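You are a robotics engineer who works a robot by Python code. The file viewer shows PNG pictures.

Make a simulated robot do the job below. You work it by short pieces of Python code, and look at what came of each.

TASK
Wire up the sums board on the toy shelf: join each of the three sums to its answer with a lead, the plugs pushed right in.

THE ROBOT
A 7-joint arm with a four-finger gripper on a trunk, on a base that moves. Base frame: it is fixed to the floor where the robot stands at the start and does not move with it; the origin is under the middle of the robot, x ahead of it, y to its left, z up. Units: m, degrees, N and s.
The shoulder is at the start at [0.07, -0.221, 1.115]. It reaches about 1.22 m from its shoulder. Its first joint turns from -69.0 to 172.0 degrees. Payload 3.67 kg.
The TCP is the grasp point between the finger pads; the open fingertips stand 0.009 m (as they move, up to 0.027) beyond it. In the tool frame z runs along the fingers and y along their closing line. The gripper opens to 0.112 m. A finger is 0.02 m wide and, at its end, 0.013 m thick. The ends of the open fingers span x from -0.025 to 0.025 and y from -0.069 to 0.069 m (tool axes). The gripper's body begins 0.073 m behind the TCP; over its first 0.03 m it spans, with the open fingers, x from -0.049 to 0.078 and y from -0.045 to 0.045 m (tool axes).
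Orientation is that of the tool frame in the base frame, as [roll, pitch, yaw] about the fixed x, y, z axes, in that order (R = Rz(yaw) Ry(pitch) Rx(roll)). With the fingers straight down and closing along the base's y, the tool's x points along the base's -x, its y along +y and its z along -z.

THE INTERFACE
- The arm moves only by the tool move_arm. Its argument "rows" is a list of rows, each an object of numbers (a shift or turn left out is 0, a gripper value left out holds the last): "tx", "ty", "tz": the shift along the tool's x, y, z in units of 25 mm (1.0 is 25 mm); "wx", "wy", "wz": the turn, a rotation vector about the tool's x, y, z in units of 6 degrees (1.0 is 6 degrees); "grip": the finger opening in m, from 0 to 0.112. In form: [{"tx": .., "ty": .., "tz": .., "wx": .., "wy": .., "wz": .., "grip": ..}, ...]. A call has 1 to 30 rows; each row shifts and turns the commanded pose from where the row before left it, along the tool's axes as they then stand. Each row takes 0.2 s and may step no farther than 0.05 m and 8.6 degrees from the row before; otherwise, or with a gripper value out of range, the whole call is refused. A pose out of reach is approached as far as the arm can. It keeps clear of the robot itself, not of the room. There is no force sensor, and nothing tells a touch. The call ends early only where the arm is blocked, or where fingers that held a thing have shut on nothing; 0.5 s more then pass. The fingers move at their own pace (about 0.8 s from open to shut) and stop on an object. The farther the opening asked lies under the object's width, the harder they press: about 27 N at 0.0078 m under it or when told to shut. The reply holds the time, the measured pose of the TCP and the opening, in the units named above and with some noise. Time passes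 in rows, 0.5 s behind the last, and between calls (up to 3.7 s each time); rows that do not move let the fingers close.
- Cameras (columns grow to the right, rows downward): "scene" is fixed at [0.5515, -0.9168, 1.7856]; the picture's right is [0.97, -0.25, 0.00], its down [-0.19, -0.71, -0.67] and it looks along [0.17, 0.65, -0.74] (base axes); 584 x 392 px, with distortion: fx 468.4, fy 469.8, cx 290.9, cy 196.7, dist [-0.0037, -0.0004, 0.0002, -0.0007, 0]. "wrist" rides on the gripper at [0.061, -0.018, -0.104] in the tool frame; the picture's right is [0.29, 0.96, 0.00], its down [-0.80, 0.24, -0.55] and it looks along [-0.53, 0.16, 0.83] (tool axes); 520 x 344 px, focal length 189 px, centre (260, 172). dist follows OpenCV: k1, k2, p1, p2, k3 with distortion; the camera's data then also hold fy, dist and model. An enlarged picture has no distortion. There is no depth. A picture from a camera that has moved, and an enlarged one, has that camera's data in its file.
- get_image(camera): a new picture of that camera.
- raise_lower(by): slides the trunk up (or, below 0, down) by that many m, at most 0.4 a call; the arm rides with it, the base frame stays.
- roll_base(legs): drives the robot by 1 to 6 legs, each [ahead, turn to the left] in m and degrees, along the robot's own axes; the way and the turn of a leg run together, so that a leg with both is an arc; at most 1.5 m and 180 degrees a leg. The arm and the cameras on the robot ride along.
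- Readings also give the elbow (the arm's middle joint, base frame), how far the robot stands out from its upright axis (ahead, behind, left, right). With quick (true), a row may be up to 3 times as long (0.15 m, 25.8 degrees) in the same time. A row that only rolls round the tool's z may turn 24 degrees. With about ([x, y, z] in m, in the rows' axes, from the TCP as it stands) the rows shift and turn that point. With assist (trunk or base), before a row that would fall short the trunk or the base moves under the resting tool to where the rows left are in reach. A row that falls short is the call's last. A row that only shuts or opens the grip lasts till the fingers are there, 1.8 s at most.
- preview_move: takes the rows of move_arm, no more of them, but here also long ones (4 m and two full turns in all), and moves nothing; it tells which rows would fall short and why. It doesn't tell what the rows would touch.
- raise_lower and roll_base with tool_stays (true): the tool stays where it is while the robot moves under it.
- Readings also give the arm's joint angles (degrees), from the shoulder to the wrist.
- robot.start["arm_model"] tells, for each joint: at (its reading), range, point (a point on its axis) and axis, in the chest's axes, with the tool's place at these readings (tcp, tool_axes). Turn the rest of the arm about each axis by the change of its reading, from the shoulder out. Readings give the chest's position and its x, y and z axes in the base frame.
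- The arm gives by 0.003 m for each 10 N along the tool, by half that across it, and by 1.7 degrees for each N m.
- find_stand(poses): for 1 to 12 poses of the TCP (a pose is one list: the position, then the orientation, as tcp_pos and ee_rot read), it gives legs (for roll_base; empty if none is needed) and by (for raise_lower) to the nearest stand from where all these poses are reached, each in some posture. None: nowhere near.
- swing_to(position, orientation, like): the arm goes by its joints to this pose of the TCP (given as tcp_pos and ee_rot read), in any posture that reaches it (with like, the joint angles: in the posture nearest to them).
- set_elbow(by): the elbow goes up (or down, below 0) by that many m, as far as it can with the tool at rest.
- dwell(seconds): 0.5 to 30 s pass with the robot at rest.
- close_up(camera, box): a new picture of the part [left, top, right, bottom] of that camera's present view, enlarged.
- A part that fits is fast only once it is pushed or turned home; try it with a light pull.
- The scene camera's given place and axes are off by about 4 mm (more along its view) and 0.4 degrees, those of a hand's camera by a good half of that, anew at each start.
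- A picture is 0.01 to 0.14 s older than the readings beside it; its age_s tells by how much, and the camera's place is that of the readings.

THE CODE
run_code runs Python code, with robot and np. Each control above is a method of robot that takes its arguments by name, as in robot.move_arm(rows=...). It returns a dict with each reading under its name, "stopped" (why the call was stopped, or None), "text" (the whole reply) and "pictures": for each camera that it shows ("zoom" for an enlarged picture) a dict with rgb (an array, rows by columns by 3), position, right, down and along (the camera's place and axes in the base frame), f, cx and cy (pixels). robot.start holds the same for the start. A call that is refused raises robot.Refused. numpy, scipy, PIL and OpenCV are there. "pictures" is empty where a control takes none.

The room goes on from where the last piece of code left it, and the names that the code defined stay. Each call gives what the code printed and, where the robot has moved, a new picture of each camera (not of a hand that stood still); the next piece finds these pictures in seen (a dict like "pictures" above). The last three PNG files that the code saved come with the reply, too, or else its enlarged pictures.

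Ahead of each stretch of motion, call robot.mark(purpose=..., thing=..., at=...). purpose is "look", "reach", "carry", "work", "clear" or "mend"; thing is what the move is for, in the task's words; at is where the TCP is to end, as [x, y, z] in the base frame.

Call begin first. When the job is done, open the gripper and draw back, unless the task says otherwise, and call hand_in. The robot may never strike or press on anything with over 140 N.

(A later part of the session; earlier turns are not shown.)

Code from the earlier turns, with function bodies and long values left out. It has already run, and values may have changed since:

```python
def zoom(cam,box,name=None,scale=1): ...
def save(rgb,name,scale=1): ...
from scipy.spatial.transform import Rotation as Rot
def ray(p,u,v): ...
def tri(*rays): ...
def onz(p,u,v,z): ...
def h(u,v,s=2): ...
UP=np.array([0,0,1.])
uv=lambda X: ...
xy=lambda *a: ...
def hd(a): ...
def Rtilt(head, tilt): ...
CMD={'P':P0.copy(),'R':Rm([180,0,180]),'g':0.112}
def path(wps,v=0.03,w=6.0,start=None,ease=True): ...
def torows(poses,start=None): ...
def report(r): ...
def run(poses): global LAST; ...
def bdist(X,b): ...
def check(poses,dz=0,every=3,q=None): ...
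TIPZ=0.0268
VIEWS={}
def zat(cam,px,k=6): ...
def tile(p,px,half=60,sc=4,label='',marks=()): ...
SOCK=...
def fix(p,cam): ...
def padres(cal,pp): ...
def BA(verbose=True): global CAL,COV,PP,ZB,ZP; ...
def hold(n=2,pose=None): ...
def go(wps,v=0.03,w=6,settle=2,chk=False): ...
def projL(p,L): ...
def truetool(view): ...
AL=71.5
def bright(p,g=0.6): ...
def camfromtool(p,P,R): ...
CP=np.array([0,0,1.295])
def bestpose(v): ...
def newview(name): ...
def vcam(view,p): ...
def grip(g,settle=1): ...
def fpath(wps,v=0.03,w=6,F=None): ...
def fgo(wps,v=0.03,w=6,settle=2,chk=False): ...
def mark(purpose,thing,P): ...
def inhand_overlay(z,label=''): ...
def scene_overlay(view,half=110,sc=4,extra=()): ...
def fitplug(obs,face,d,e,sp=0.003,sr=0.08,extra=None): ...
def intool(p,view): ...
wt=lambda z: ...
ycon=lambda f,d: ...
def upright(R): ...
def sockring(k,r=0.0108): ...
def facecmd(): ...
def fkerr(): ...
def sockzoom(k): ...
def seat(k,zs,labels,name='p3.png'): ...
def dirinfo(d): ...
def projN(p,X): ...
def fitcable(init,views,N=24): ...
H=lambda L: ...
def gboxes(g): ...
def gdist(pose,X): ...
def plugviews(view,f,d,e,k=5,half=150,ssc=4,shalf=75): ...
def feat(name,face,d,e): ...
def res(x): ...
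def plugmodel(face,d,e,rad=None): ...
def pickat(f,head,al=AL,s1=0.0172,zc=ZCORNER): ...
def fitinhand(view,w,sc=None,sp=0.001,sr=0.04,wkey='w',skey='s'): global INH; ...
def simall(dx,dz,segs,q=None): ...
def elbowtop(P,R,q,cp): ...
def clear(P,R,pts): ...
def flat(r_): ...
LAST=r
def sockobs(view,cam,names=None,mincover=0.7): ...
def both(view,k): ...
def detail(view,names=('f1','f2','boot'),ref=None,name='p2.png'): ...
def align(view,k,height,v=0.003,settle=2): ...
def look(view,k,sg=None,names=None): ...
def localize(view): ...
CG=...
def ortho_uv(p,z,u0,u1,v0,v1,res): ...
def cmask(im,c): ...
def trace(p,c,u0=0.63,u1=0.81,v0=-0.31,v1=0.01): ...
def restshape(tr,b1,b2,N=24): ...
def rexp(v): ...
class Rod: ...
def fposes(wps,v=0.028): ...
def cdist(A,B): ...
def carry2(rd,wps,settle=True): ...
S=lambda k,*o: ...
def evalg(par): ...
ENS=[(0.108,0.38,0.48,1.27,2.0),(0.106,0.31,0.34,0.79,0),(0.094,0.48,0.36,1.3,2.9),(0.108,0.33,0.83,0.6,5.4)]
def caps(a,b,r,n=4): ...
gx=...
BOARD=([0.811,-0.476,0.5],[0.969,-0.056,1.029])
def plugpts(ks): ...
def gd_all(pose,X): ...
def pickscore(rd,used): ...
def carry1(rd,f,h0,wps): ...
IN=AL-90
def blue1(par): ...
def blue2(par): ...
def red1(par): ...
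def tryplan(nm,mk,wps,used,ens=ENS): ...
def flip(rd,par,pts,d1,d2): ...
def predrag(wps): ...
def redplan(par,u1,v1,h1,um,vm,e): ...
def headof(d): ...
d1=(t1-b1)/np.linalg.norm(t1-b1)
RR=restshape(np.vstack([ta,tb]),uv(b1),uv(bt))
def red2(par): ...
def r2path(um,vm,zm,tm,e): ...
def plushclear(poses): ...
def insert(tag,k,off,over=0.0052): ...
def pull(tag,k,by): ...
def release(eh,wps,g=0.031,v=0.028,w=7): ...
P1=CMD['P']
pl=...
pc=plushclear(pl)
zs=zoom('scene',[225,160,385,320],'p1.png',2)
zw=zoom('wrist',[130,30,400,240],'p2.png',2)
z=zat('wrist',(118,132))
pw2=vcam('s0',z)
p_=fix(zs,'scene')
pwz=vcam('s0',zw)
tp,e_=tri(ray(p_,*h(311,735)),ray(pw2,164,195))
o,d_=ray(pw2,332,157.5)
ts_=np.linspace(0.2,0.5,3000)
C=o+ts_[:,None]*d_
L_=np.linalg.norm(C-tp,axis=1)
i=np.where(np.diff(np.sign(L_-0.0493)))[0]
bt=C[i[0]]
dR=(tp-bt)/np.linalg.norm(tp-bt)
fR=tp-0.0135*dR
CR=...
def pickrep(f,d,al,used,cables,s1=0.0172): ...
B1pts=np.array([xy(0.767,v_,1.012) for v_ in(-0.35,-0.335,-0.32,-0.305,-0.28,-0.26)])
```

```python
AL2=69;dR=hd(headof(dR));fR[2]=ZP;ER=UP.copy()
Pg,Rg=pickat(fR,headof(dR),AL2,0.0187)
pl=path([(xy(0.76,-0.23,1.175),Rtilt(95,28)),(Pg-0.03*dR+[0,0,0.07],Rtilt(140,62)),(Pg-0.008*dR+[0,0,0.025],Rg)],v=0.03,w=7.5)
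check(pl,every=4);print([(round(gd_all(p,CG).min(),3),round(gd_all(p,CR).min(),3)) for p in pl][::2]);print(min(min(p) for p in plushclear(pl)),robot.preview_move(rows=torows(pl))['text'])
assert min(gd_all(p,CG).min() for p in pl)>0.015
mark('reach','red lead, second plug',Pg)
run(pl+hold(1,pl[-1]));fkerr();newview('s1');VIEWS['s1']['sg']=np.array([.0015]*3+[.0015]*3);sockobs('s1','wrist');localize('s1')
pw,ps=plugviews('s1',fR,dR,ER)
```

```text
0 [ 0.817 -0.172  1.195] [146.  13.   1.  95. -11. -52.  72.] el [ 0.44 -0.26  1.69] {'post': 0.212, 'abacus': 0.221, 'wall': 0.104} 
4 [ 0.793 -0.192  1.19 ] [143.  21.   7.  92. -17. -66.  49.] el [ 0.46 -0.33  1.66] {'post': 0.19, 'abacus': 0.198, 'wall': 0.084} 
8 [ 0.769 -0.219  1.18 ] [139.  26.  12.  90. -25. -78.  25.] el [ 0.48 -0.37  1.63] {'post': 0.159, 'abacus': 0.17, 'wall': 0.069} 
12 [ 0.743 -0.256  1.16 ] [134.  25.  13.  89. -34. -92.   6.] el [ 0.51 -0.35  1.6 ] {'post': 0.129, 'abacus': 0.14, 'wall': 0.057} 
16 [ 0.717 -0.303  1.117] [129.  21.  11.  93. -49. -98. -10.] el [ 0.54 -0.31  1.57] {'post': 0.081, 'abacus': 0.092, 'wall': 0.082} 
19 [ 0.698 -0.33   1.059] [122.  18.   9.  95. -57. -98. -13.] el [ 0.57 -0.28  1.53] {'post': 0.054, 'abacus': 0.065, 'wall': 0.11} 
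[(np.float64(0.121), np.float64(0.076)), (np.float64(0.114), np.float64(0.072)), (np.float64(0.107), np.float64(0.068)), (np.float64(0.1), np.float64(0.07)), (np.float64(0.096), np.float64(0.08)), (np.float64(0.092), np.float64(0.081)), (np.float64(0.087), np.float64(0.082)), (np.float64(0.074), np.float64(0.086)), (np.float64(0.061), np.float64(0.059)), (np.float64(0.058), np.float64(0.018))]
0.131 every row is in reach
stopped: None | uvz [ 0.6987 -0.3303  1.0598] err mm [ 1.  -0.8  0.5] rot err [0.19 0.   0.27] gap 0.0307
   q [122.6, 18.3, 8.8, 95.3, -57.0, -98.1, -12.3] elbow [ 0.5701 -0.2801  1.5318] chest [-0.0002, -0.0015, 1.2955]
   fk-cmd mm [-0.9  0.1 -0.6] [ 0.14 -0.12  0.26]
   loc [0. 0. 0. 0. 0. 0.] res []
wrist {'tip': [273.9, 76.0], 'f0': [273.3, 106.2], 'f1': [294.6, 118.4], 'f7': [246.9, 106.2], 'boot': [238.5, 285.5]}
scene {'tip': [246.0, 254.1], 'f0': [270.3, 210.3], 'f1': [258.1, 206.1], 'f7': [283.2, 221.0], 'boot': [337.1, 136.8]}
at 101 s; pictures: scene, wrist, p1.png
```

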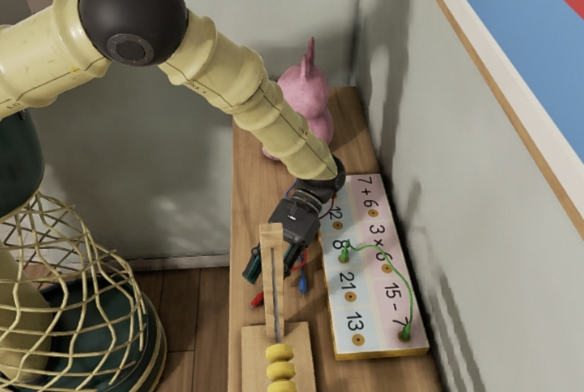

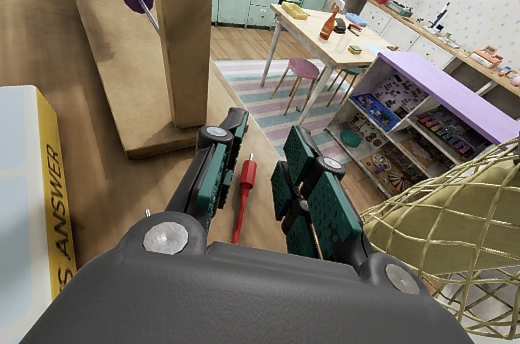

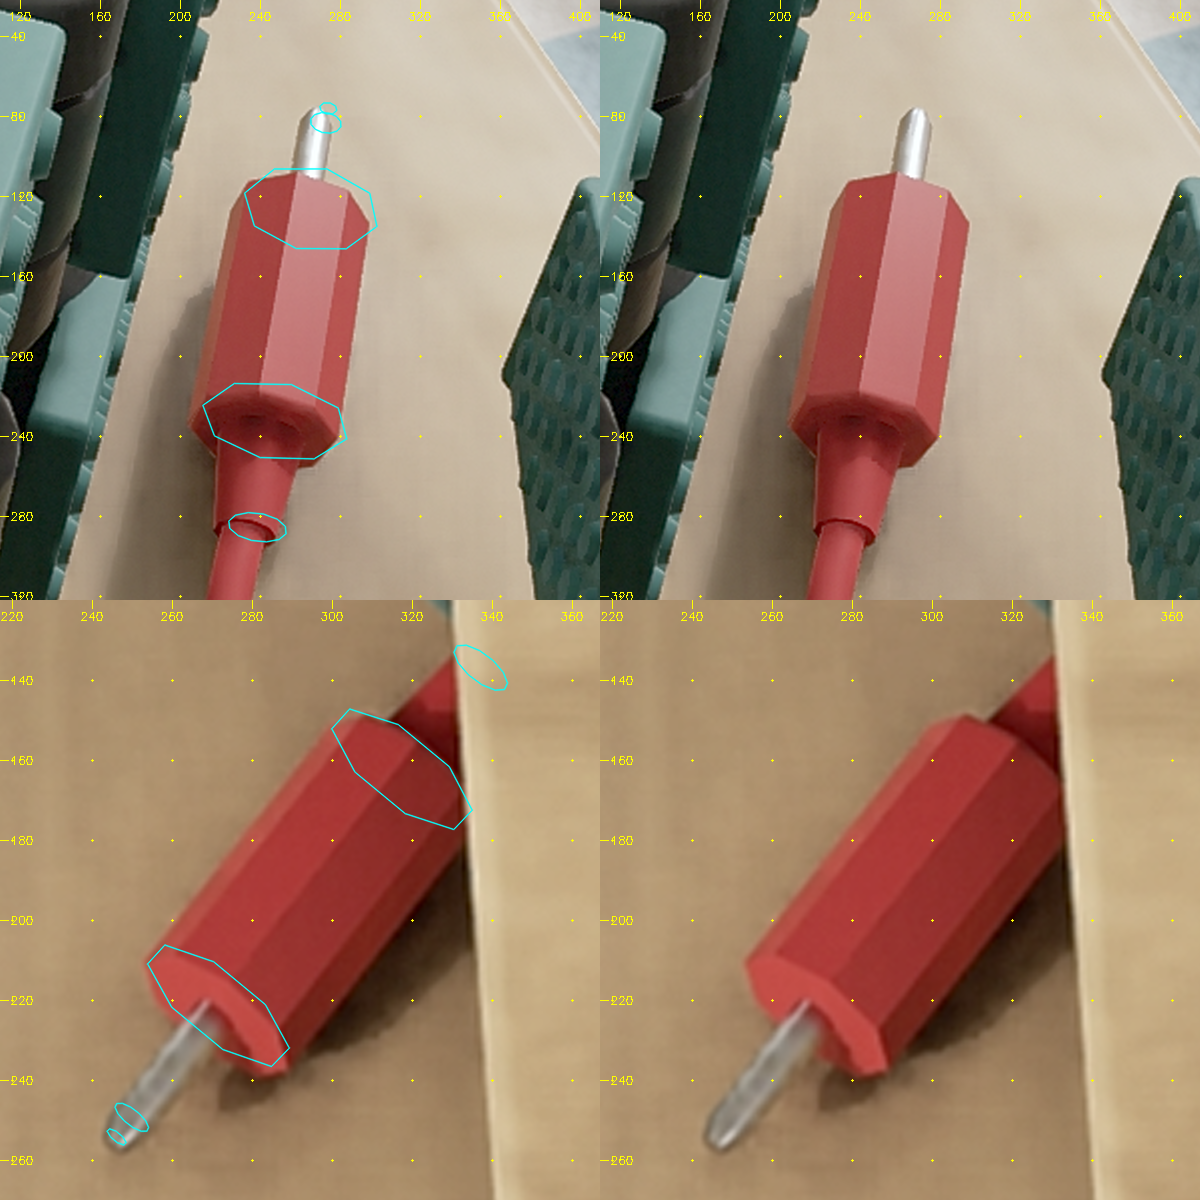

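```python
ER=Rot.from_rotvec(dR*np.radians(-19)).apply(UP)
Pg=Pg-0.0005*Rg[:,1]
go([(Pg-0.001*dR+[0,0,0.008],Rg),(Pg,Rg)],v=0.01,settle=1);fkerr();newview('s2')
pw,ps=plugviews('s2',fR,dR,ER)
```

```text
stopped: None | uvz [ 0.6938 -0.3364  1.0333] err mm [ 0.4 -0.1 -1. ] rot err [-0.11 -0.3   0.28] gap 0.0307
   q [120.7, 18.4, 8.1, 95.1, -57.4, -96.2, -11.6] elbow [ 0.5738 -0.2818  1.516 ] chest [-0.0002, -0.0015, 1.2955]
   fk-cmd mm [-0.7 -1.4  0. ] [ 0.14 -0.11  0.32]
wrist {'tip': [274.9, 67.4], 'f0': [263.5, 96.4], 'f1': [292.8, 105.4], 'f7': [236.3, 103.5], 'boot': [239.8, 303.2]}
scene {'tip': [246.0, 254.1], 'f0': [276.2, 214.4], 'f1': [262.6, 206.8], 'f7': [286.9, 226.0], 'boot': [337.1, 136.8]}
at 102 s; pictures: scene, wrist, p1.png
```

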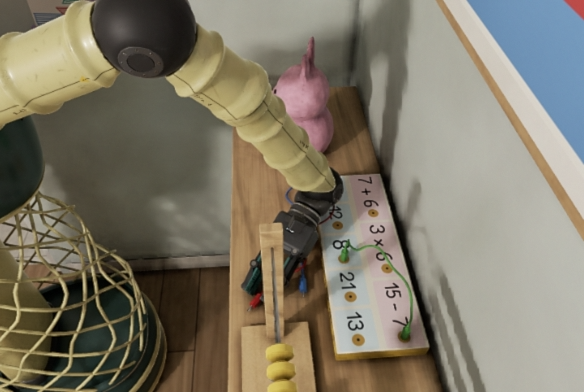

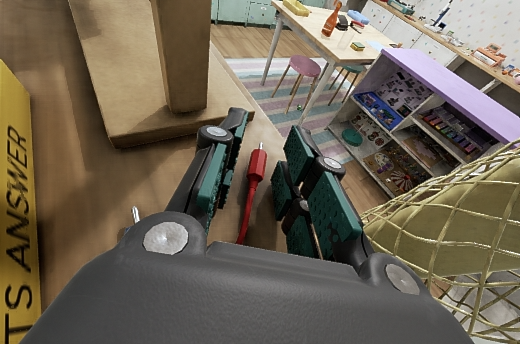

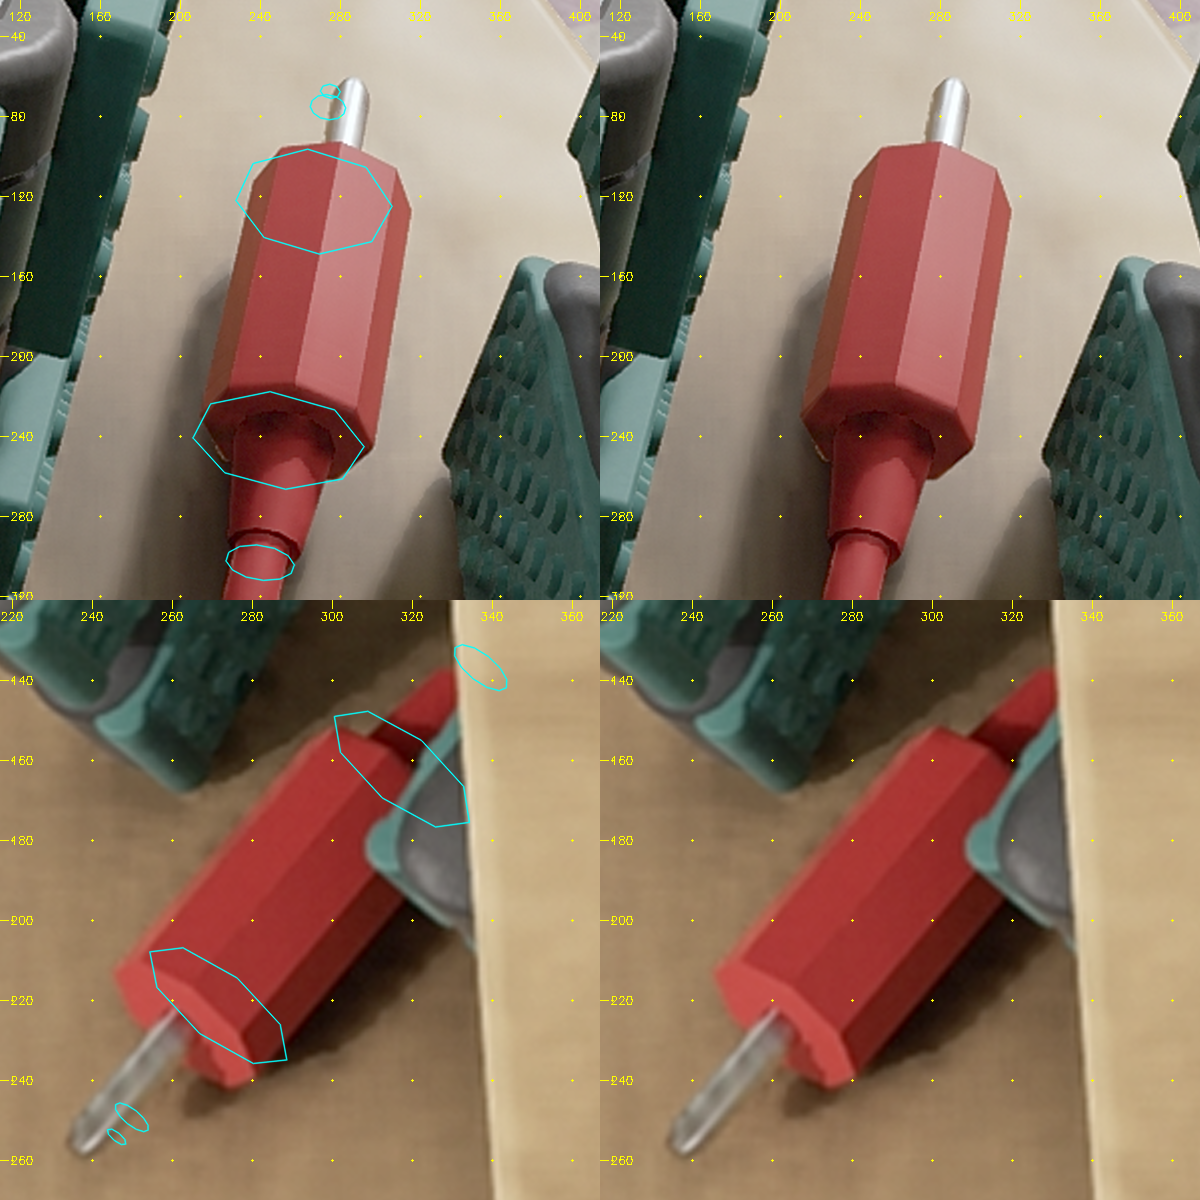

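```python
ob=[(pw,n,px,3) for n,px in dict(tip=(286.5,64),f0=(279.5,93),f1=(308,106),f2=(315.5,127),f7=(250.5,96),boot=(243,296)).items()]+[(ps,'tip',(236.5,256.5),1),(ps,'face',(261,225.5),1.5)]
fR,dR,ER=fitplug(ob,fR,dR,ER,sr=0.4,extra=lambda f,d:[(f[2]-ZP)/0.0002,d[2]/0.005]);print(uv(fR),dirinfo(dR))
Pt,Rt=truetool('s2');c=Pt+Rt@np.array([-0.025,0,TIPZ]);print('corner: s',(fR-c)@dR,'lat',(fR-0.02*dR-c)@Rt[:,1],'z',c[2])
Pg2,Rg2=pickat(fR,headof(dR),AL2,0.0187);o_=(Pt-CMD['P'])*[1,1,0];print(uv(Pg2-o_-CMD['P']))
run([(Pg2-o_,Rg2,0.022)]);grip(0.005,1);fkerr();newview('s3')
Pt,Rt=truetool('s3');INH=dict(face=Rt.T@(fR-Pt),d=Rt.T@dR,e=Rt.T@ER);print(INH)
pw,ps=plugviews('s3',fR,dR,ER);detail('s3',('f0','f1','f2','boot'))
```

```text
res [ 0.2 -0.1  0.4 -0.5 -0.2 -0.5 -0.1 -0.7  0.4 -0.4  0.3 -0.9  0.1 -0.6  1.5 -1.1] sd [0.0002 0.0002 0.0002 0.0375 0.0342 0.0109]
[ 0.6699 -0.3646  1.0066] heading 141.8 pitch(down) -0.1
corner: s 0.02007811472672415 lat 0.0017847267131728339 z 1.0013766497766938
[-0.0017 -0.0003  0.    ]
stopped: None | uvz [ 0.6917 -0.3373  1.0342] err mm [ 0.  -0.6 -0.1] rot err [ 0.2   0.   -0.15] gap 0.022
   q [120.5, 18.7, 8.1, 94.4, -56.1, -96.8, -11.6] elbow [ 0.5736 -0.2851  1.5165] chest [-0.0003, -0.0014, 1.2955]
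stopped: None | uvz [ 0.6914 -0.337   1.0342] err mm [-0.3 -0.4 -0.1] rot err [ 0.3   0.   -0.19] gap 0.0139
   q [120.5, 18.7, 8.1, 94.5, -56.0, -96.8, -11.6] elbow [ 0.5736 -0.2851  1.5165] chest [-0.0002, -0.0015, 1.2955]
   fk-cmd mm [-0.8 -0.5 -0.2] [ 0.2  -0.09 -0.2 ]
{'face': array([-0.0132, -0.0001,  0.0426]), 'd': array([0.3598, 0.0049, 0.933 ]), 'e': array([ 0.92  , -0.1685, -0.3539])}
wrist {'tip': [275.8, 67.8], 'f0': [270.5, 96.7], 'f1': [297.5, 108.9], 'f7': [241.3, 100.3], 'boot': [238.4, 301.2]}
scene {'tip': [245.7, 252.9], 'f0': [274.1, 212.0], 'f1': [261.4, 205.6], 'f7': [285.8, 223.7], 'boot': [341.2, 138.5]}
{'f0': [266.6, 43.8], 'f1': [298.7, 58.4], 'f2': [308.5, 82.5], 'boot': [228.4, 287.2]}
at 104 s; pictures: scene, wrist, p1.png, p2.png
```

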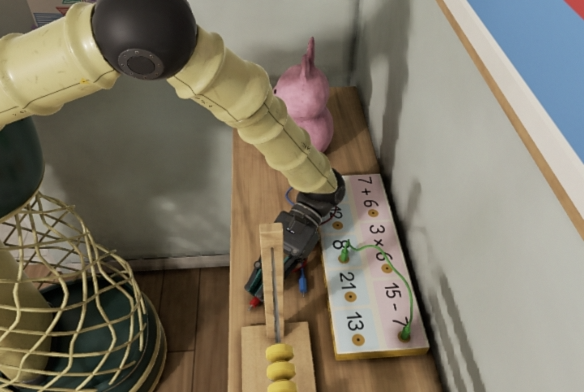

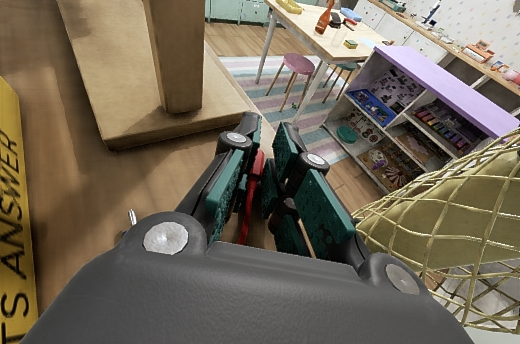

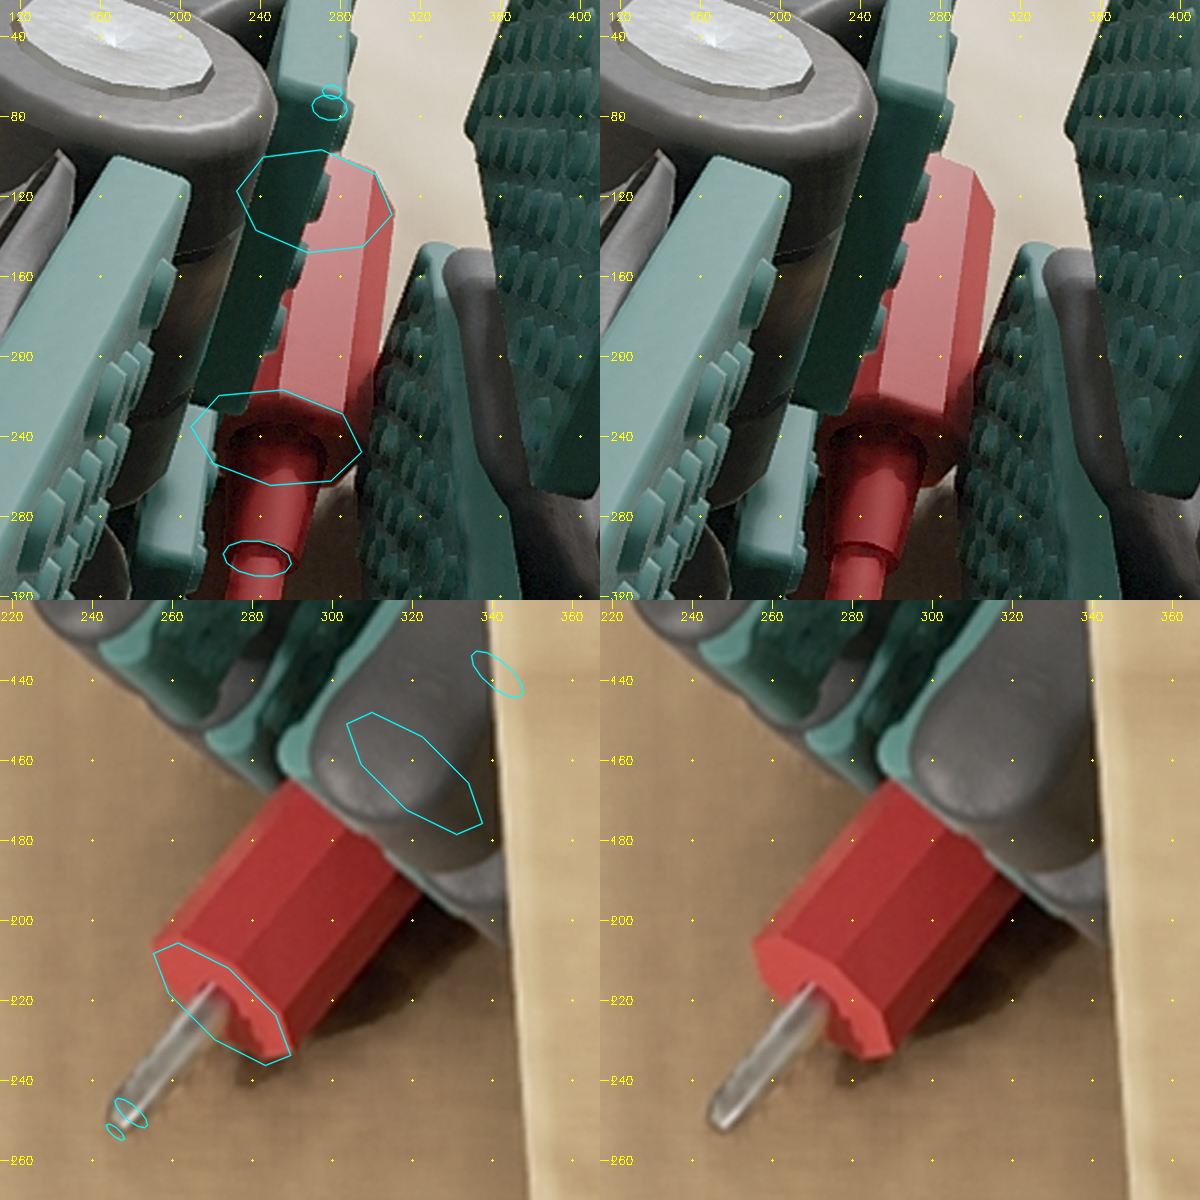

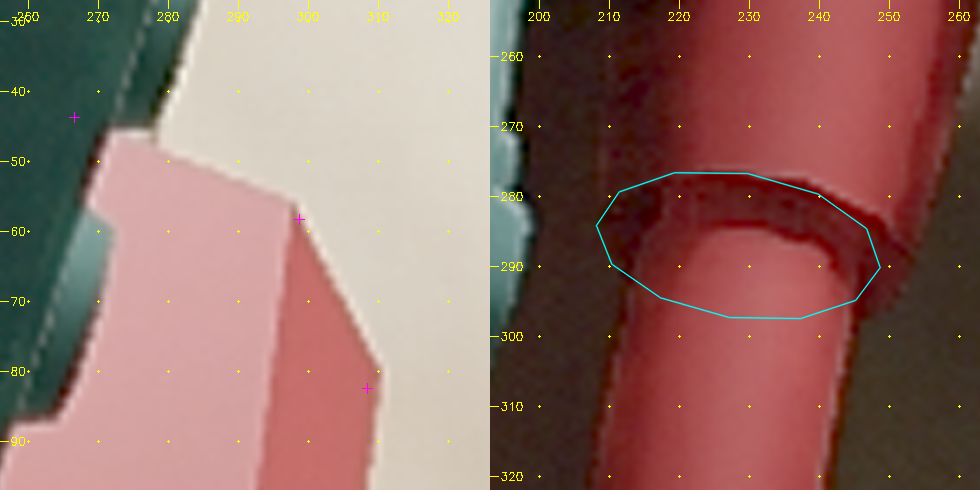

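```python
fitinhand('s3',dict(f1=(298,56.3),f2=(310.3,80),boot=(231,288)),dict(tip=(246.5,250.5),face=(271.5,218.5)),sp=0.0008,sr=np.array([.04,.03,.1]),wkey='d')
def gboxes(g):
    return [([-.025,g/2,-.03],[.025,g/2+.016,.027]),([-.025,-g/2-.016,-.03],[.025,-g/2,.027]),([-.025,min(g/2,.012),-.075],[.025,max(.032,g/2+.016),-.03]),([-.025,-max(.032,g/2+.016),-.075],[.025,-min(g/2,.012),-.03]),
            ([-.03,-.037,-.14],[.03,.037,-.073]),([-.049,-.018,-.122],[-.03,.018,-.083]),([-.036,-.036,-.18],[.036,.036,-.14]),([.03,-.037,-.13],[.082,0,-.09]),([-.045,-.045,-.268],[.045,.045,-.18])]
f0=facecmd();SIMR={}
for eh in(175,):
    Rins=upright(Rtilt(eh,AL2-90))
    pl=fpath([(f0+xy(0.006,0.008,0.02),Rtilt(143,AL2-6)),(xy(0.745,-0.295,1.08),Rtilt(152,28)),(xy(0.85,-0.245,1.12),Rtilt(168,-8)),(xy(0.922,-0.28,1.11),Rins),(SOCK['3x6']+xy(0,0.004,0.04),Rins),(SOCK['3x6']+[0,0,0.0175],Rins)],v=0.026)
    full=pl+[(SOCK['3x6']-Rins@INH['face'],Rins,0.014)]
    print([round(float(gd_all(p,CG).min()),3) for p in full]);check(full,every=3)
    for par in ENS:
        rd=Rod(RR[::-1],uv(hd(-11.9)),uv(d1),*par);carry1(rd,(0.679,0.023,1.007),-11.9,[((0,-.008,.02),-12,AL-3),((.73,-.085,1.078),-15,28),(S('18',-.022,-.012,.042),-27,IN),(S('18'),-27,IN)]);print(rd.plug2(),cdist(uv(CR),rd.X[:25]).round(3))
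        up_=rd.Rs[-1][:,2];e0=rd.X[[24,27,28]];dd=uv(dR);up_=up_-dd*(up_@dd);up_/=np.linalg.norm(up_);b_=uv(fR)-0.036*dd;e1=np.array([b_,b_+0.0495*dd,b_+0.02*dd+0.02*up_])
        for t in np.linspace(0,1,8): rd.end=e0*(1-t)+e1*t;rd.step()
        rd.follow([(CMD['P'],CMD['R'],0)]+full,2);SIMR[par]=rd;print(rd.X[2:24:3].round(3).tolist())
```

```text
res [ 0.3 -0.  -0.1 -0.   0.   0.2 -0.2  0.4  0.5  0.5] sd [0.0003 0.0001 0.0004 0.0184 0.0152 0.0347]
{'face': array([-0.0128, -0.0001,  0.0422]), 'd': array([ 0.365 , -0.0011,  0.931 ]), 'e': array([ 0.9074, -0.2235, -0.356 ])}
[0.059, 0.066, 0.07, 0.073, 0.074, 0.076, 0.072, 0.07, 0.064, 0.055, 0.047, 0.036, 0.027, 0.026, 0.026, 0.021, 0.03, 0.017, -0.001, -0.006, -0.006, -0.007]
0 [ 0.693 -0.334  1.047] [122.  19.   9.  96. -56. -96. -12.] el [ 0.57 -0.29  1.53] {'post': 0.05, 'abacus': 0.061, 'wall': 0.113} 
3 [ 0.712 -0.313  1.09 ] [131.  25.  13. 100. -58. -87. -14.] el [ 0.52 -0.34  1.58] {'post': 0.071, 'abacus': 0.082, 'wall': 0.124} 
6 [ 0.742 -0.291  1.118] [137.  31.  17. 101. -59. -79. -18.] el [ 0.48 -0.4   1.6 ] {'post': 0.094, 'abacus': 0.104, 'wall': 0.131} 
9 [ 0.777 -0.274  1.142] [140.  38.  21. 100. -59. -72. -27.] el [ 0.46 -0.45  1.59] {'post': 0.091, 'abacus': 0.098, 'wall': 0.126} 
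12 [ 0.822 -0.262  1.159] [138.  45.  28.  96. -57. -66. -39.] el [ 0.45 -0.5   1.56] {'post': 0.099, 'abacus': 0.105, 'wall': 0.106} 
15 [ 0.888 -0.28   1.155] [130.  50.  36.  85. -50. -64. -57.] el [ 0.46 -0.53  1.5 ] {'post': 0.053, 'abacus': 0.071, 'wall': 0.05} 
18 [ 0.927 -0.33   1.119] [122.  53.  40.  75. -44. -65. -72.] el [ 0.47 -0.55  1.45] {'post': 0.02, 'abacus': 0.029, 'wall': 0.009} 
21 [ 0.928 -0.341  1.064] [117.  53.  40.  74. -44. -62. -74.] el [ 0.48 -0.55  1.42] {'post': -0.004, 'abacus': -0.01, 'wall': 0.008} 
(array([ 0.678, -0.383,  1.007]), 148, 3) 0.014
[[0.853, -0.124, 1.092], [0.877, -0.144, 1.118], [0.904, -0.17, 1.136], [0.903, -0.204, 1.16], [0.923, -0.237, 1.158], [0.949, -0.262, 1.139], [0.937, -0.296, 1.119], [0.931, -0.313, 1.082]]
(array([ 0.674, -0.377,  1.007]), 141, 3) 0.013
[[0.852, -0.123, 1.093], [0.874, -0.143, 1.121], [0.897, -0.171, 1.14], [0.895, -0.207, 1.162], [0.916, -0.239, 1.16], [0.944, -0.262, 1.141], [0.934, -0.296, 1.119], [0.931, -0.314, 1.082]]
(array([ 0.672, -0.384,  1.007]), 148, 0) 0.009
[[0.855, -0.124, 1.092], [0.884, -0.142, 1.114], [0.914, -0.165, 1.129], [0.917, -0.199, 1.153], [0.936, -0.232, 1.151], [0.96, -0.26, 1.132], [0.943, -0.295, 1.117], [0.932, -0.313, 1.082]]
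(array([ 0.68 , -0.382,  1.007]), 149, 1) 0.011
[[0.854, -0.124, 1.092], [0.882, -0.142, 1.116], [0.909, -0.166, 1.135], [0.908, -0.202, 1.157], [0.927, -0.235, 1.155], [0.953, -0.262, 1.138], [0.939, -0.295, 1.118], [0.931, -0.313, 1.082]]
at 104 s; pictures: none, as the robot has not moved
```

```python
Rins=upright(Rtilt(173,AL2-90))
pl=fpath([(f0+xy(0.006,0.008,0.02),Rtilt(143,AL2-6)),(xy(0.745,-0.295,1.08),Rtilt(152,28)),(xy(0.85,-0.245,1.12),Rtilt(168,-8)),(xy(0.922,-0.28,1.11),Rins),(SOCK['3x6']+xy(0,0.004,0.04),Rins),(SOCK['3x6']+[0,0,0.0175],Rins)],v=0.026)
mark('carry','red lead, plug to the sum 3 x 6',SOCK['3x6']-Rins@INH['face'])
run(pl[:16]);rest=pl[16:]
q,pts=elbowtop(CMD['P'],CMD['R'],np.array(LAST['joint angles']),CP);by=float(pts[3,2]-LAST['elbow'][2]);print(by)
LAST=robot.set_elbow(by=round(by-0.004,3));report(LAST)
check(rest+[(SOCK['3x6']-Rins@INH['face'],Rins,0.014)],every=1)
newview('s4');VIEWS['s4']['sg']=np.array([.002]*3+[.002]*3);sockobs('s4','wrist');localize('s4');detail('s4',('f1','f2','boot'))
```

```text
stopped: None | uvz [ 0.8877 -0.2783  1.1567] err mm [0.6 2.  1.9] rot err [-0.1  -0.27 -0.33] gap 0.0139
   q [130.3, 50.3, 35.7, 85.5, -49.7, -64.0, -56.2] elbow [ 0.4596 -0.534   1.4949] chest [-0.0007, -0.0012, 1.2949]
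0.14939237287553864
stopped: None | uvz [ 0.8883 -0.2784  1.1562] err mm [1.1 1.9 1.4] rot err [-0.08  0.23 -0.23] gap 0.0139
   q [139.7, 22.3, -4.7, 85.6, 1.2, -50.9, -89.6] elbow [ 0.4746 -0.3405  1.6385] chest [-0.0002, -0.0025, 1.2949]
0 [ 0.911 -0.298  1.149] [137.  27.  -2.  80.   2. -54. -93.] el [ 0.49 -0.37  1.61] {'post': 0.092, 'abacus': 0.107, 'wall': 0.027} 
1 [ 0.921 -0.313  1.14 ] [135.  29.  -1.  78.   2. -55. -96.] el [ 0.5  -0.39  1.59] {'post': 0.078, 'abacus': 0.092, 'wall': 0.017} 
2 [ 0.926 -0.33   1.119] [133.  30.  -1.  76.   2. -55. -97.] el [ 0.5  -0.4   1.57] {'post': 0.062, 'abacus': 0.075, 'wall': 0.012} 
3 [ 0.927 -0.339  1.094] [131.  31.  -0.  75.   2. -54. -98.] el [ 0.51 -0.41  1.56] {'post': 0.044, 'abacus': 0.057, 'wall': 0.011} 
4 [ 0.927 -0.341  1.081] [130.  32.  -0.  75.   2. -53. -99.] el [ 0.52 -0.41  1.55] {'post': 0.036, 'abacus': 0.048, 'wall': 0.011} 
5 [ 0.927 -0.341  1.064] [129.  32.   0.  75.   2. -52. -99.] el [ 0.52 -0.41  1.54] {'post': 0.025, 'abacus': 0.037, 'wall': 0.011} 
s4 8 [254.7 174.5] r 0.0110 cover 0.81 used
s4 3x6 [253.4 173.1] r 0.0111 cover 1.00 used
   loc [-0.3  0.3  0.7 -0.2 -0.3  0.6] res [-0.1  0.3  0.1 -0.2]
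{'f1': [298.4, 56.3], 'f2': [310.1, 80.0], 'boot': [231.0, 288.4]}
at 110 s; pictures: scene, wrist, p2.png
```

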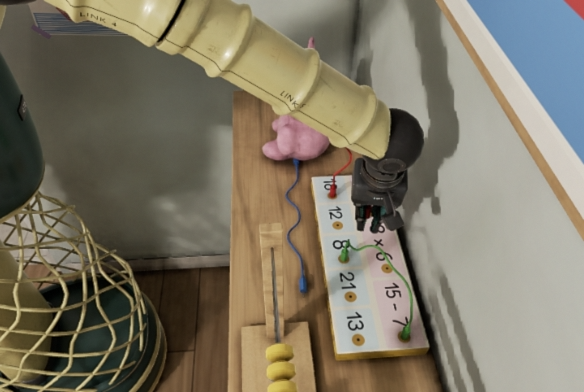

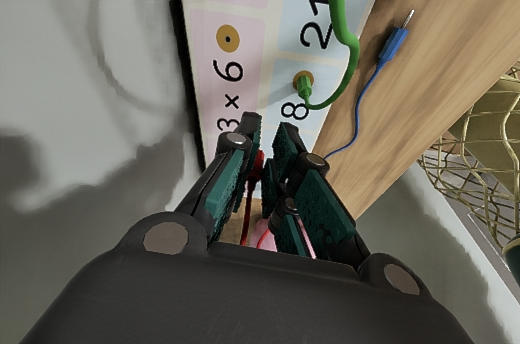

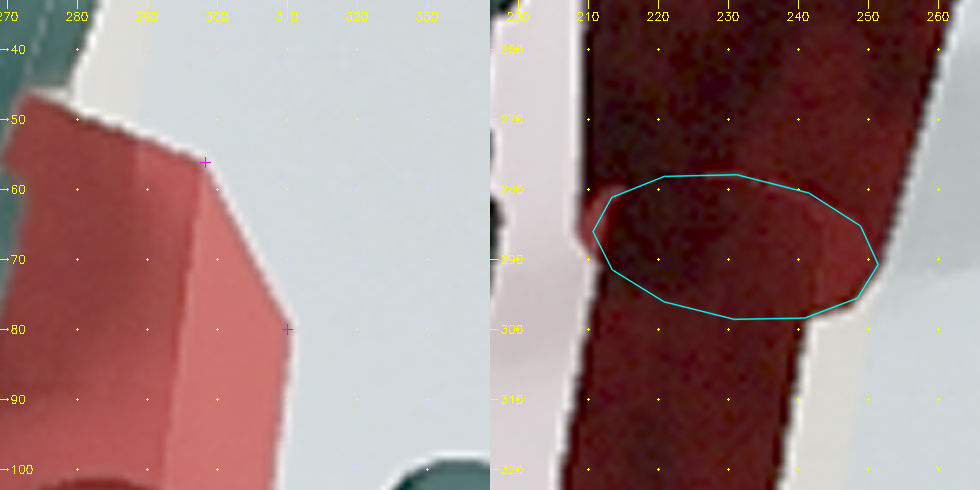

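```python
Pt,Rt=truetool('s4');o_=Pt-CMD['P'];print(uv(o_))
rs=[(P-o_*min(1,(i+1)/2),R,g) for i,(P,R,g) in enumerate(rest)]
run(rs+hold(2,rs[-1]));fkerr();off=look('s5','3x6',np.array([.0015]*3+[.0015]*3));detail('s5',('f1','f2','boot'))
```

```text
[-0.0008  0.0015  0.0014]
stopped: None | uvz [ 0.9279 -0.3429  1.0811] err mm [-0.4 -0.5  1.1] rot err [-0.01  0.01 -0.21] gap 0.0139
   q [129.9, 31.7, -0.3, 75.1, 2.2, -53.3, -99.2] elbow [ 0.5144 -0.4097  1.5491] chest [-0.0003, 0.0008, 1.2943]
   fk-cmd mm [-0.9  0.6  1.2] [ 0.02  0.   -0.24]
s5 8 [249.1 177.8] r 0.0110 cover 0.39 
s5 21 [246.6 179.9] r 0.0111 cover 1.00 used
s5 7+6 [252.2 176.1] r 0.0110 cover 0.56 used
s5 3x6 [245.3 181. ] r 0.0112 cover 0.44 used
   loc [-0.8 -1.2 -0.2 -0.3 -0.1  0.1] res [-0.   0.  -0.1  0.4  0.2 -0.3]
tip-socket mm [-0.19 -2.54  2.94] dir [ 0.0018 -0.0002 -1.    ]
wrist {'tip': [261.6, 83.9], 'f0': [254.4, 113.2], 'f1': [282.4, 124.4], 'f2': [292.3, 144.4], 'f4': [251.8, 165.2], 'boot': [225.6, 320.1]}
scene {'tip': [284.6, 220.0], 'f0': [297.9, 213.8], 'f1': [281.3, 210.7], 'f2': [270.6, 199.0], 'f4': [284.7, 178.4], 'boot': [309.9, 129.4]}
{'f1': [298.4, 56.3], 'f2': [310.1, 80.0], 'boot': [231.0, 288.4]}
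at 111 s; pictures: scene, wrist, p1.png, p2.png
```

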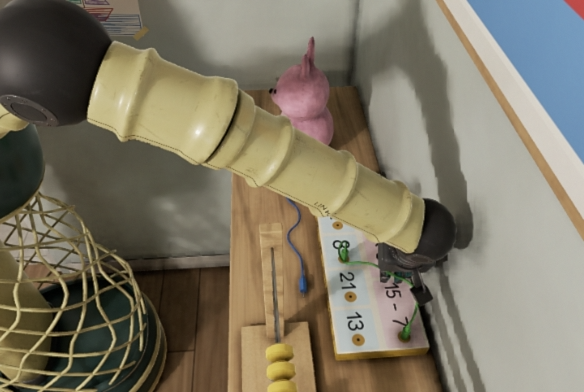

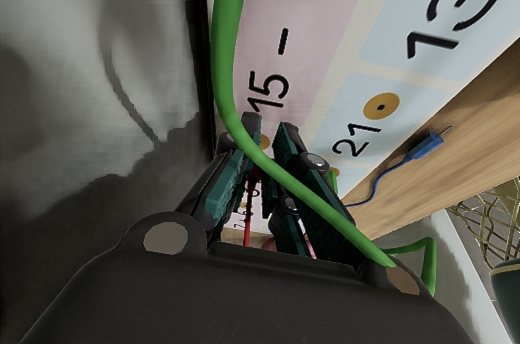

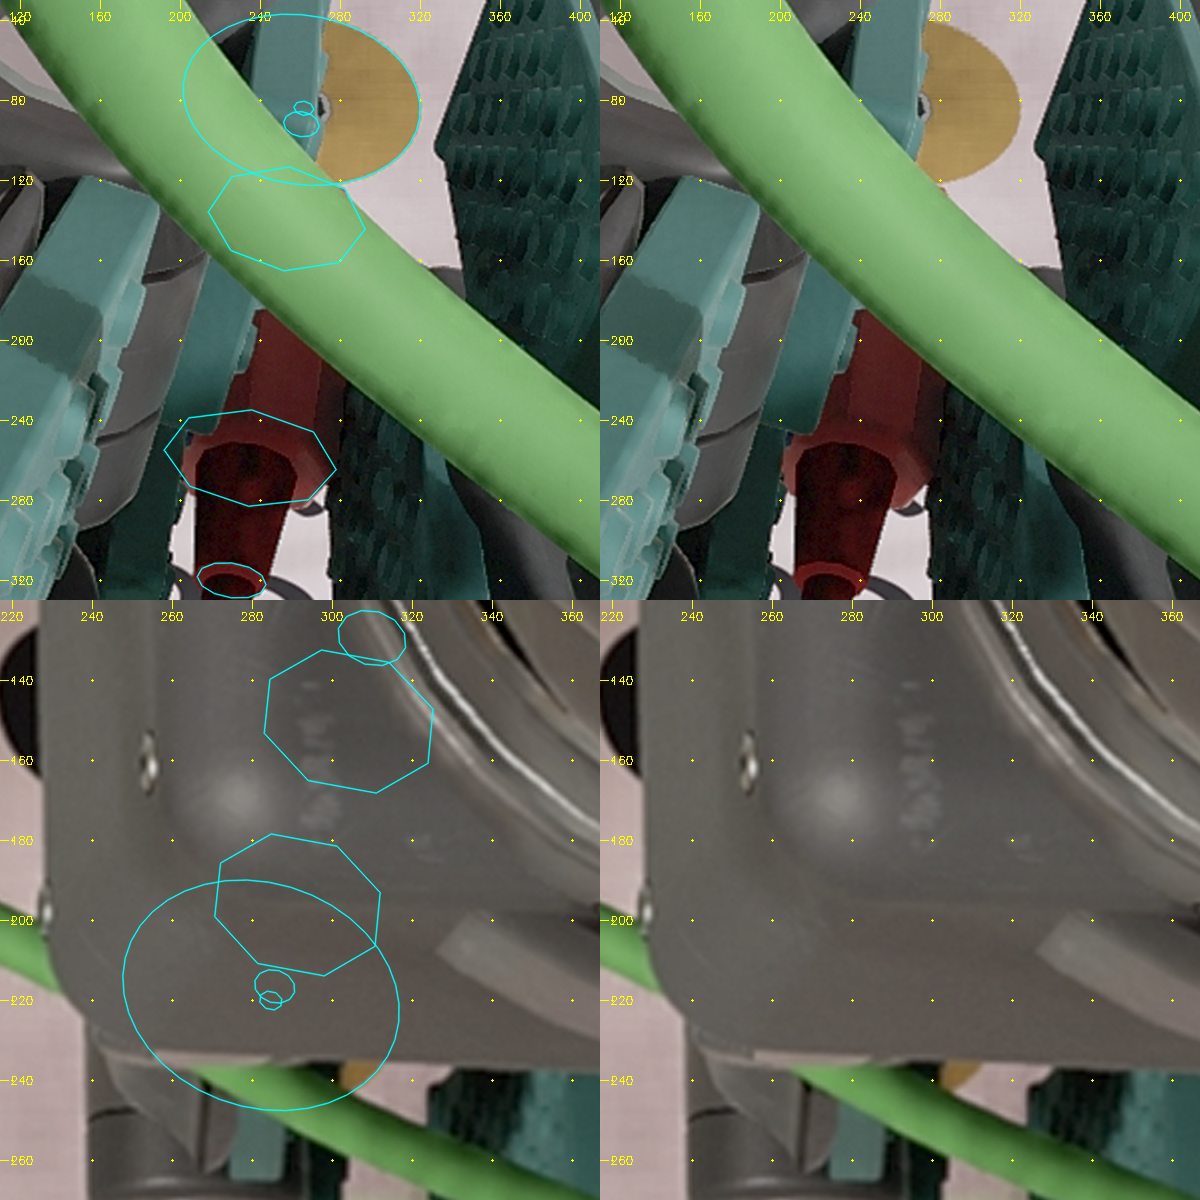

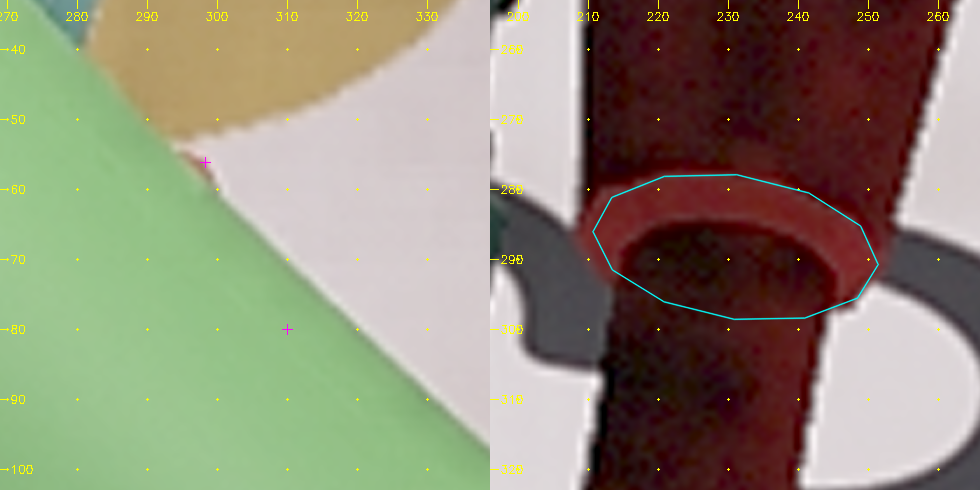

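```python
mark('work','red lead, plug into the sum 3 x 6',SOCK['3x6']-CMD['R']@INH['face'])
fgo([(facecmd()-off*[1,0.92,1]+[0,0,0.0014],None)],v=0.003);fkerr()
off=look('s6','3x6',np.array([.0015]*3+[.0015]*3))
```

```text
stopped: None | uvz [ 0.928  -0.3402  1.0791] err mm [-0.6 -0.1  0.7] rot err [ 0.05 -0.09 -0.3 ] gap 0.0139
   q [129.9, 31.6, -0.3, 75.4, 2.2, -53.0, -99.1] elbow [ 0.5131 -0.4079  1.5513] chest [-0.001, -0.0006, 1.2942]
   fk-cmd mm [-2.1  0.2  1.1] [ 0.01  0.07 -0.21]
s6 8 [254.6 181.2] r 0.0110 cover 0.39 
s6 21 [253.8 182. ] r 0.0110 cover 1.00 used
s6 7+6 [259.  177.1] r 0.0110 cover 0.50 used
s6 3x6 [256.6 182.7] r 0.0110 cover 0.31 
   loc [-0.7 -0.2 -0.3  0.1  0.2 -0. ] res [ 0.  -0.   0.1 -0. ]
tip-socket mm [-0.75  0.51  1.25] dir [ 0.0009 -0.0002 -1.    ]
wrist {'tip': [261.6, 83.9], 'f0': [254.4, 113.2], 'f1': [282.4, 124.4], 'f2': [292.3, 144.4], 'f4': [251.8, 165.2], 'boot': [225.6, 320.1]}
scene {'tip': [286.1, 221.2], 'f0': [299.3, 215.0], 'f1': [282.8, 211.9], 'f2': [272.1, 200.2], 'f4': [286.2, 179.7], 'boot': [311.2, 130.6]}
at 113 s; pictures: scene, wrist, p1.png
```

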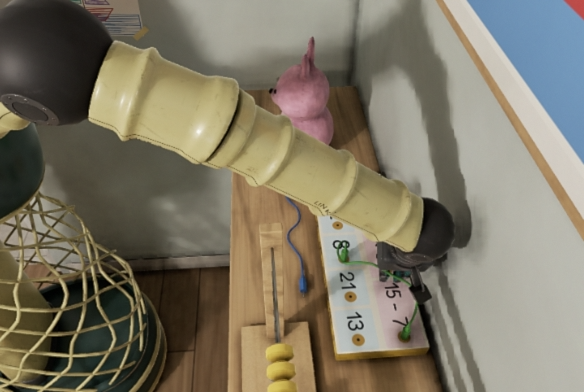

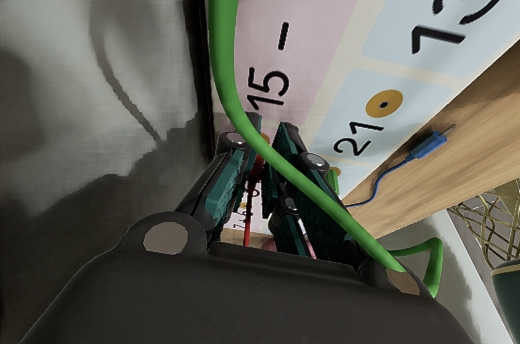

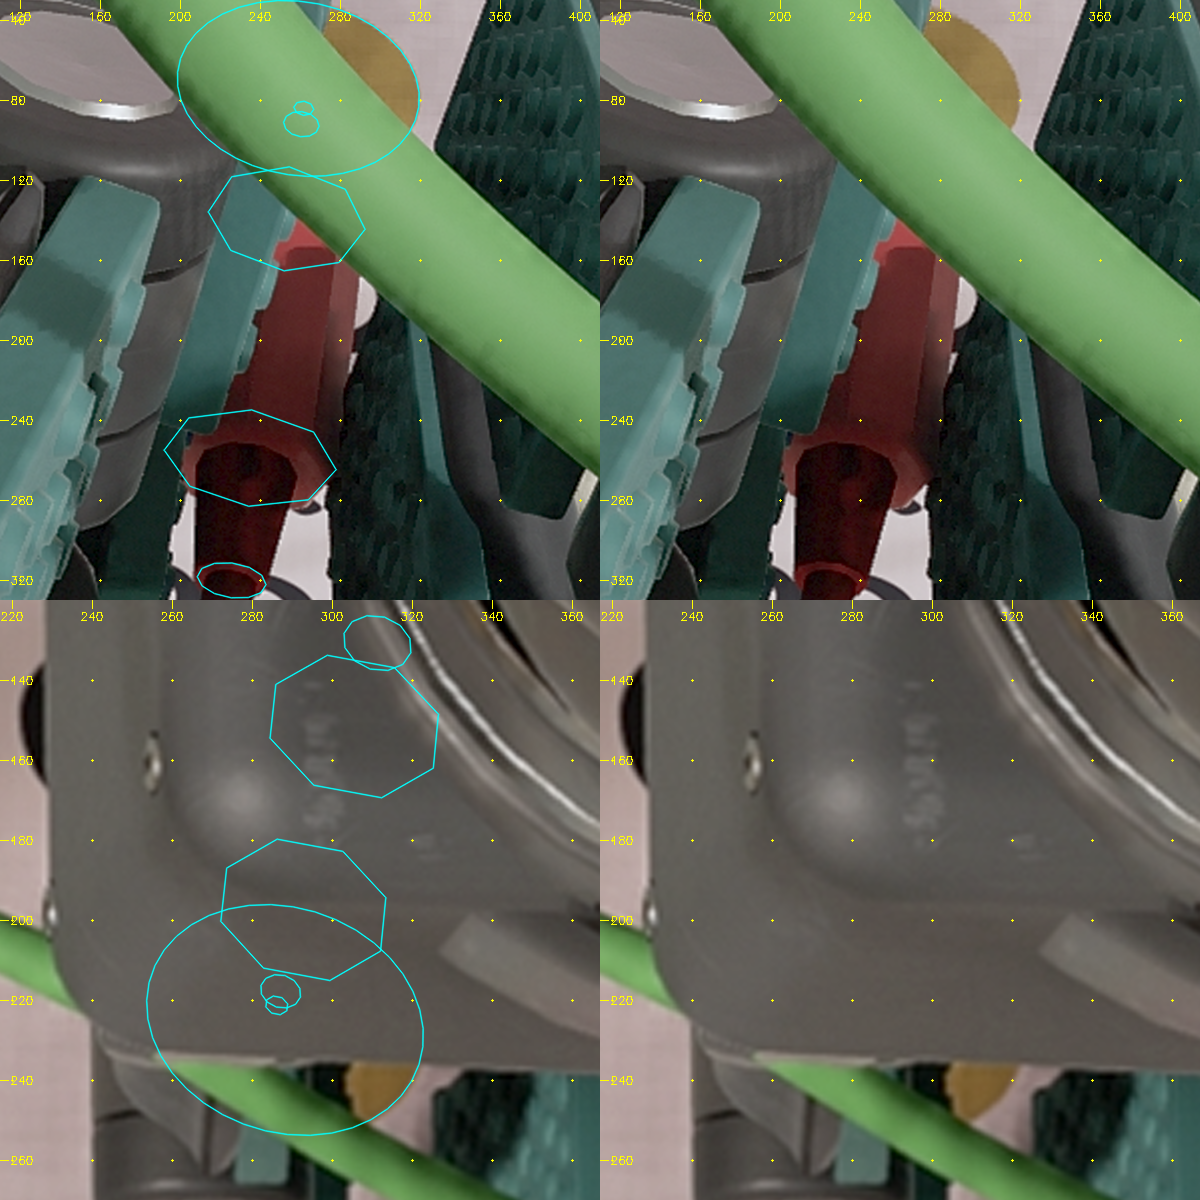

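```python
home=insert('s7','3x6',off,over=0.006)
```

```text
stopped: None | uvz [ 0.9276 -0.3397  1.0738] err mm [-1.5  0.8  2.6] rot err [ 0.15 -0.09 -0.3 ] gap 0.0139
   q [129.5, 31.8, 0.0, 75.4, 2.2, -52.5, -99.2] elbow [ 0.5177 -0.4092  1.5475] chest [-0.001, -0.0006, 1.2942]
   fk-cmd mm [-2.   1.2  3.3] [ 0.19 -0.09 -0.2 ]
s7a 8 [255.9 174.3] r 0.0109 cover 0.42 used
s7a 21 [255.2 178.1] r 0.0110 cover 1.00 used
s7a 7+6 [258.3 173.8] r 0.0109 cover 0.61 used
s7a 3x6 [258.5 175.6] r 0.0110 cover 0.33 
   loc [-1.   0.2  0.6 -0.   0.2 -0. ] res [-0.4  0.1  0.1 -0.1  0.3 -0. ]
tip-socket mm [-0.32  1.11 -3.88] dir [ 0.0025  0.0008 -1.    ]
wrist {'tip': [261.6, 83.9], 'f0': [254.4, 113.2], 'f1': [282.4, 124.4], 'f2': [292.3, 144.4], 'f4': [251.8, 165.2], 'boot': [225.6, 320.1]}
scene {'tip': [284.6, 219.0], 'f0': [297.6, 213.1], 'f1': [281.3, 210.0], 'f2': [270.8, 198.5], 'f4': [284.7, 178.2], 'boot': [309.1, 130.4]}
stopped: None | uvz [ 0.9285 -0.3406  1.0634] err mm [-0.6 -0.   5.7] rot err [ 0.12 -0.79 -0.12] gap 0.0139
   q [128.5, 32.3, 0.6, 75.0, 2.4, -52.2, -99.7] elbow [ 0.5185 -0.4151  1.5385] chest [-0.0001, -0.0003, 1.2954]
   fk-cmd mm [-0.8  0.9  6.7] [ 0.14 -0.61 -0.2 ]
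s7b 8 [247.5 175.1] r 0.0108 cover 0.50 used
s7b 21 [243.8 177.8] r 0.0109 cover 1.00 used
s7b 7+6 [253.7 174.5] r 0.0109 cover 0.75 used
s7b 3x6 [251.  179.8] r 0.0108 cover 0.36 
   loc [-1.6 -0.2  3.1  0.3  0.1  0.3] res [-0.9  0.3  0.3 -0.1  0.4 -0.2]
tip-socket mm [ -0.12   0.87 -12.97] dir [ 0.005   0.0095 -0.9999]
wrist {'tip': [261.6, 83.9], 'f0': [254.4, 113.2], 'f1': [282.4, 124.4], 'f2': [292.3, 144.4], 'f4': [251.8, 165.2], 'boot': [225.6, 320.1]}
scene {'tip': [284.0, 217.6], 'f0': [296.8, 212.4], 'f1': [280.6, 209.3], 'f2': [270.2, 197.7], 'f4': [284.1, 177.4], 'boot': [308.1, 131.3]}
at 115 s; pictures: scene, wrist, p1.png
```

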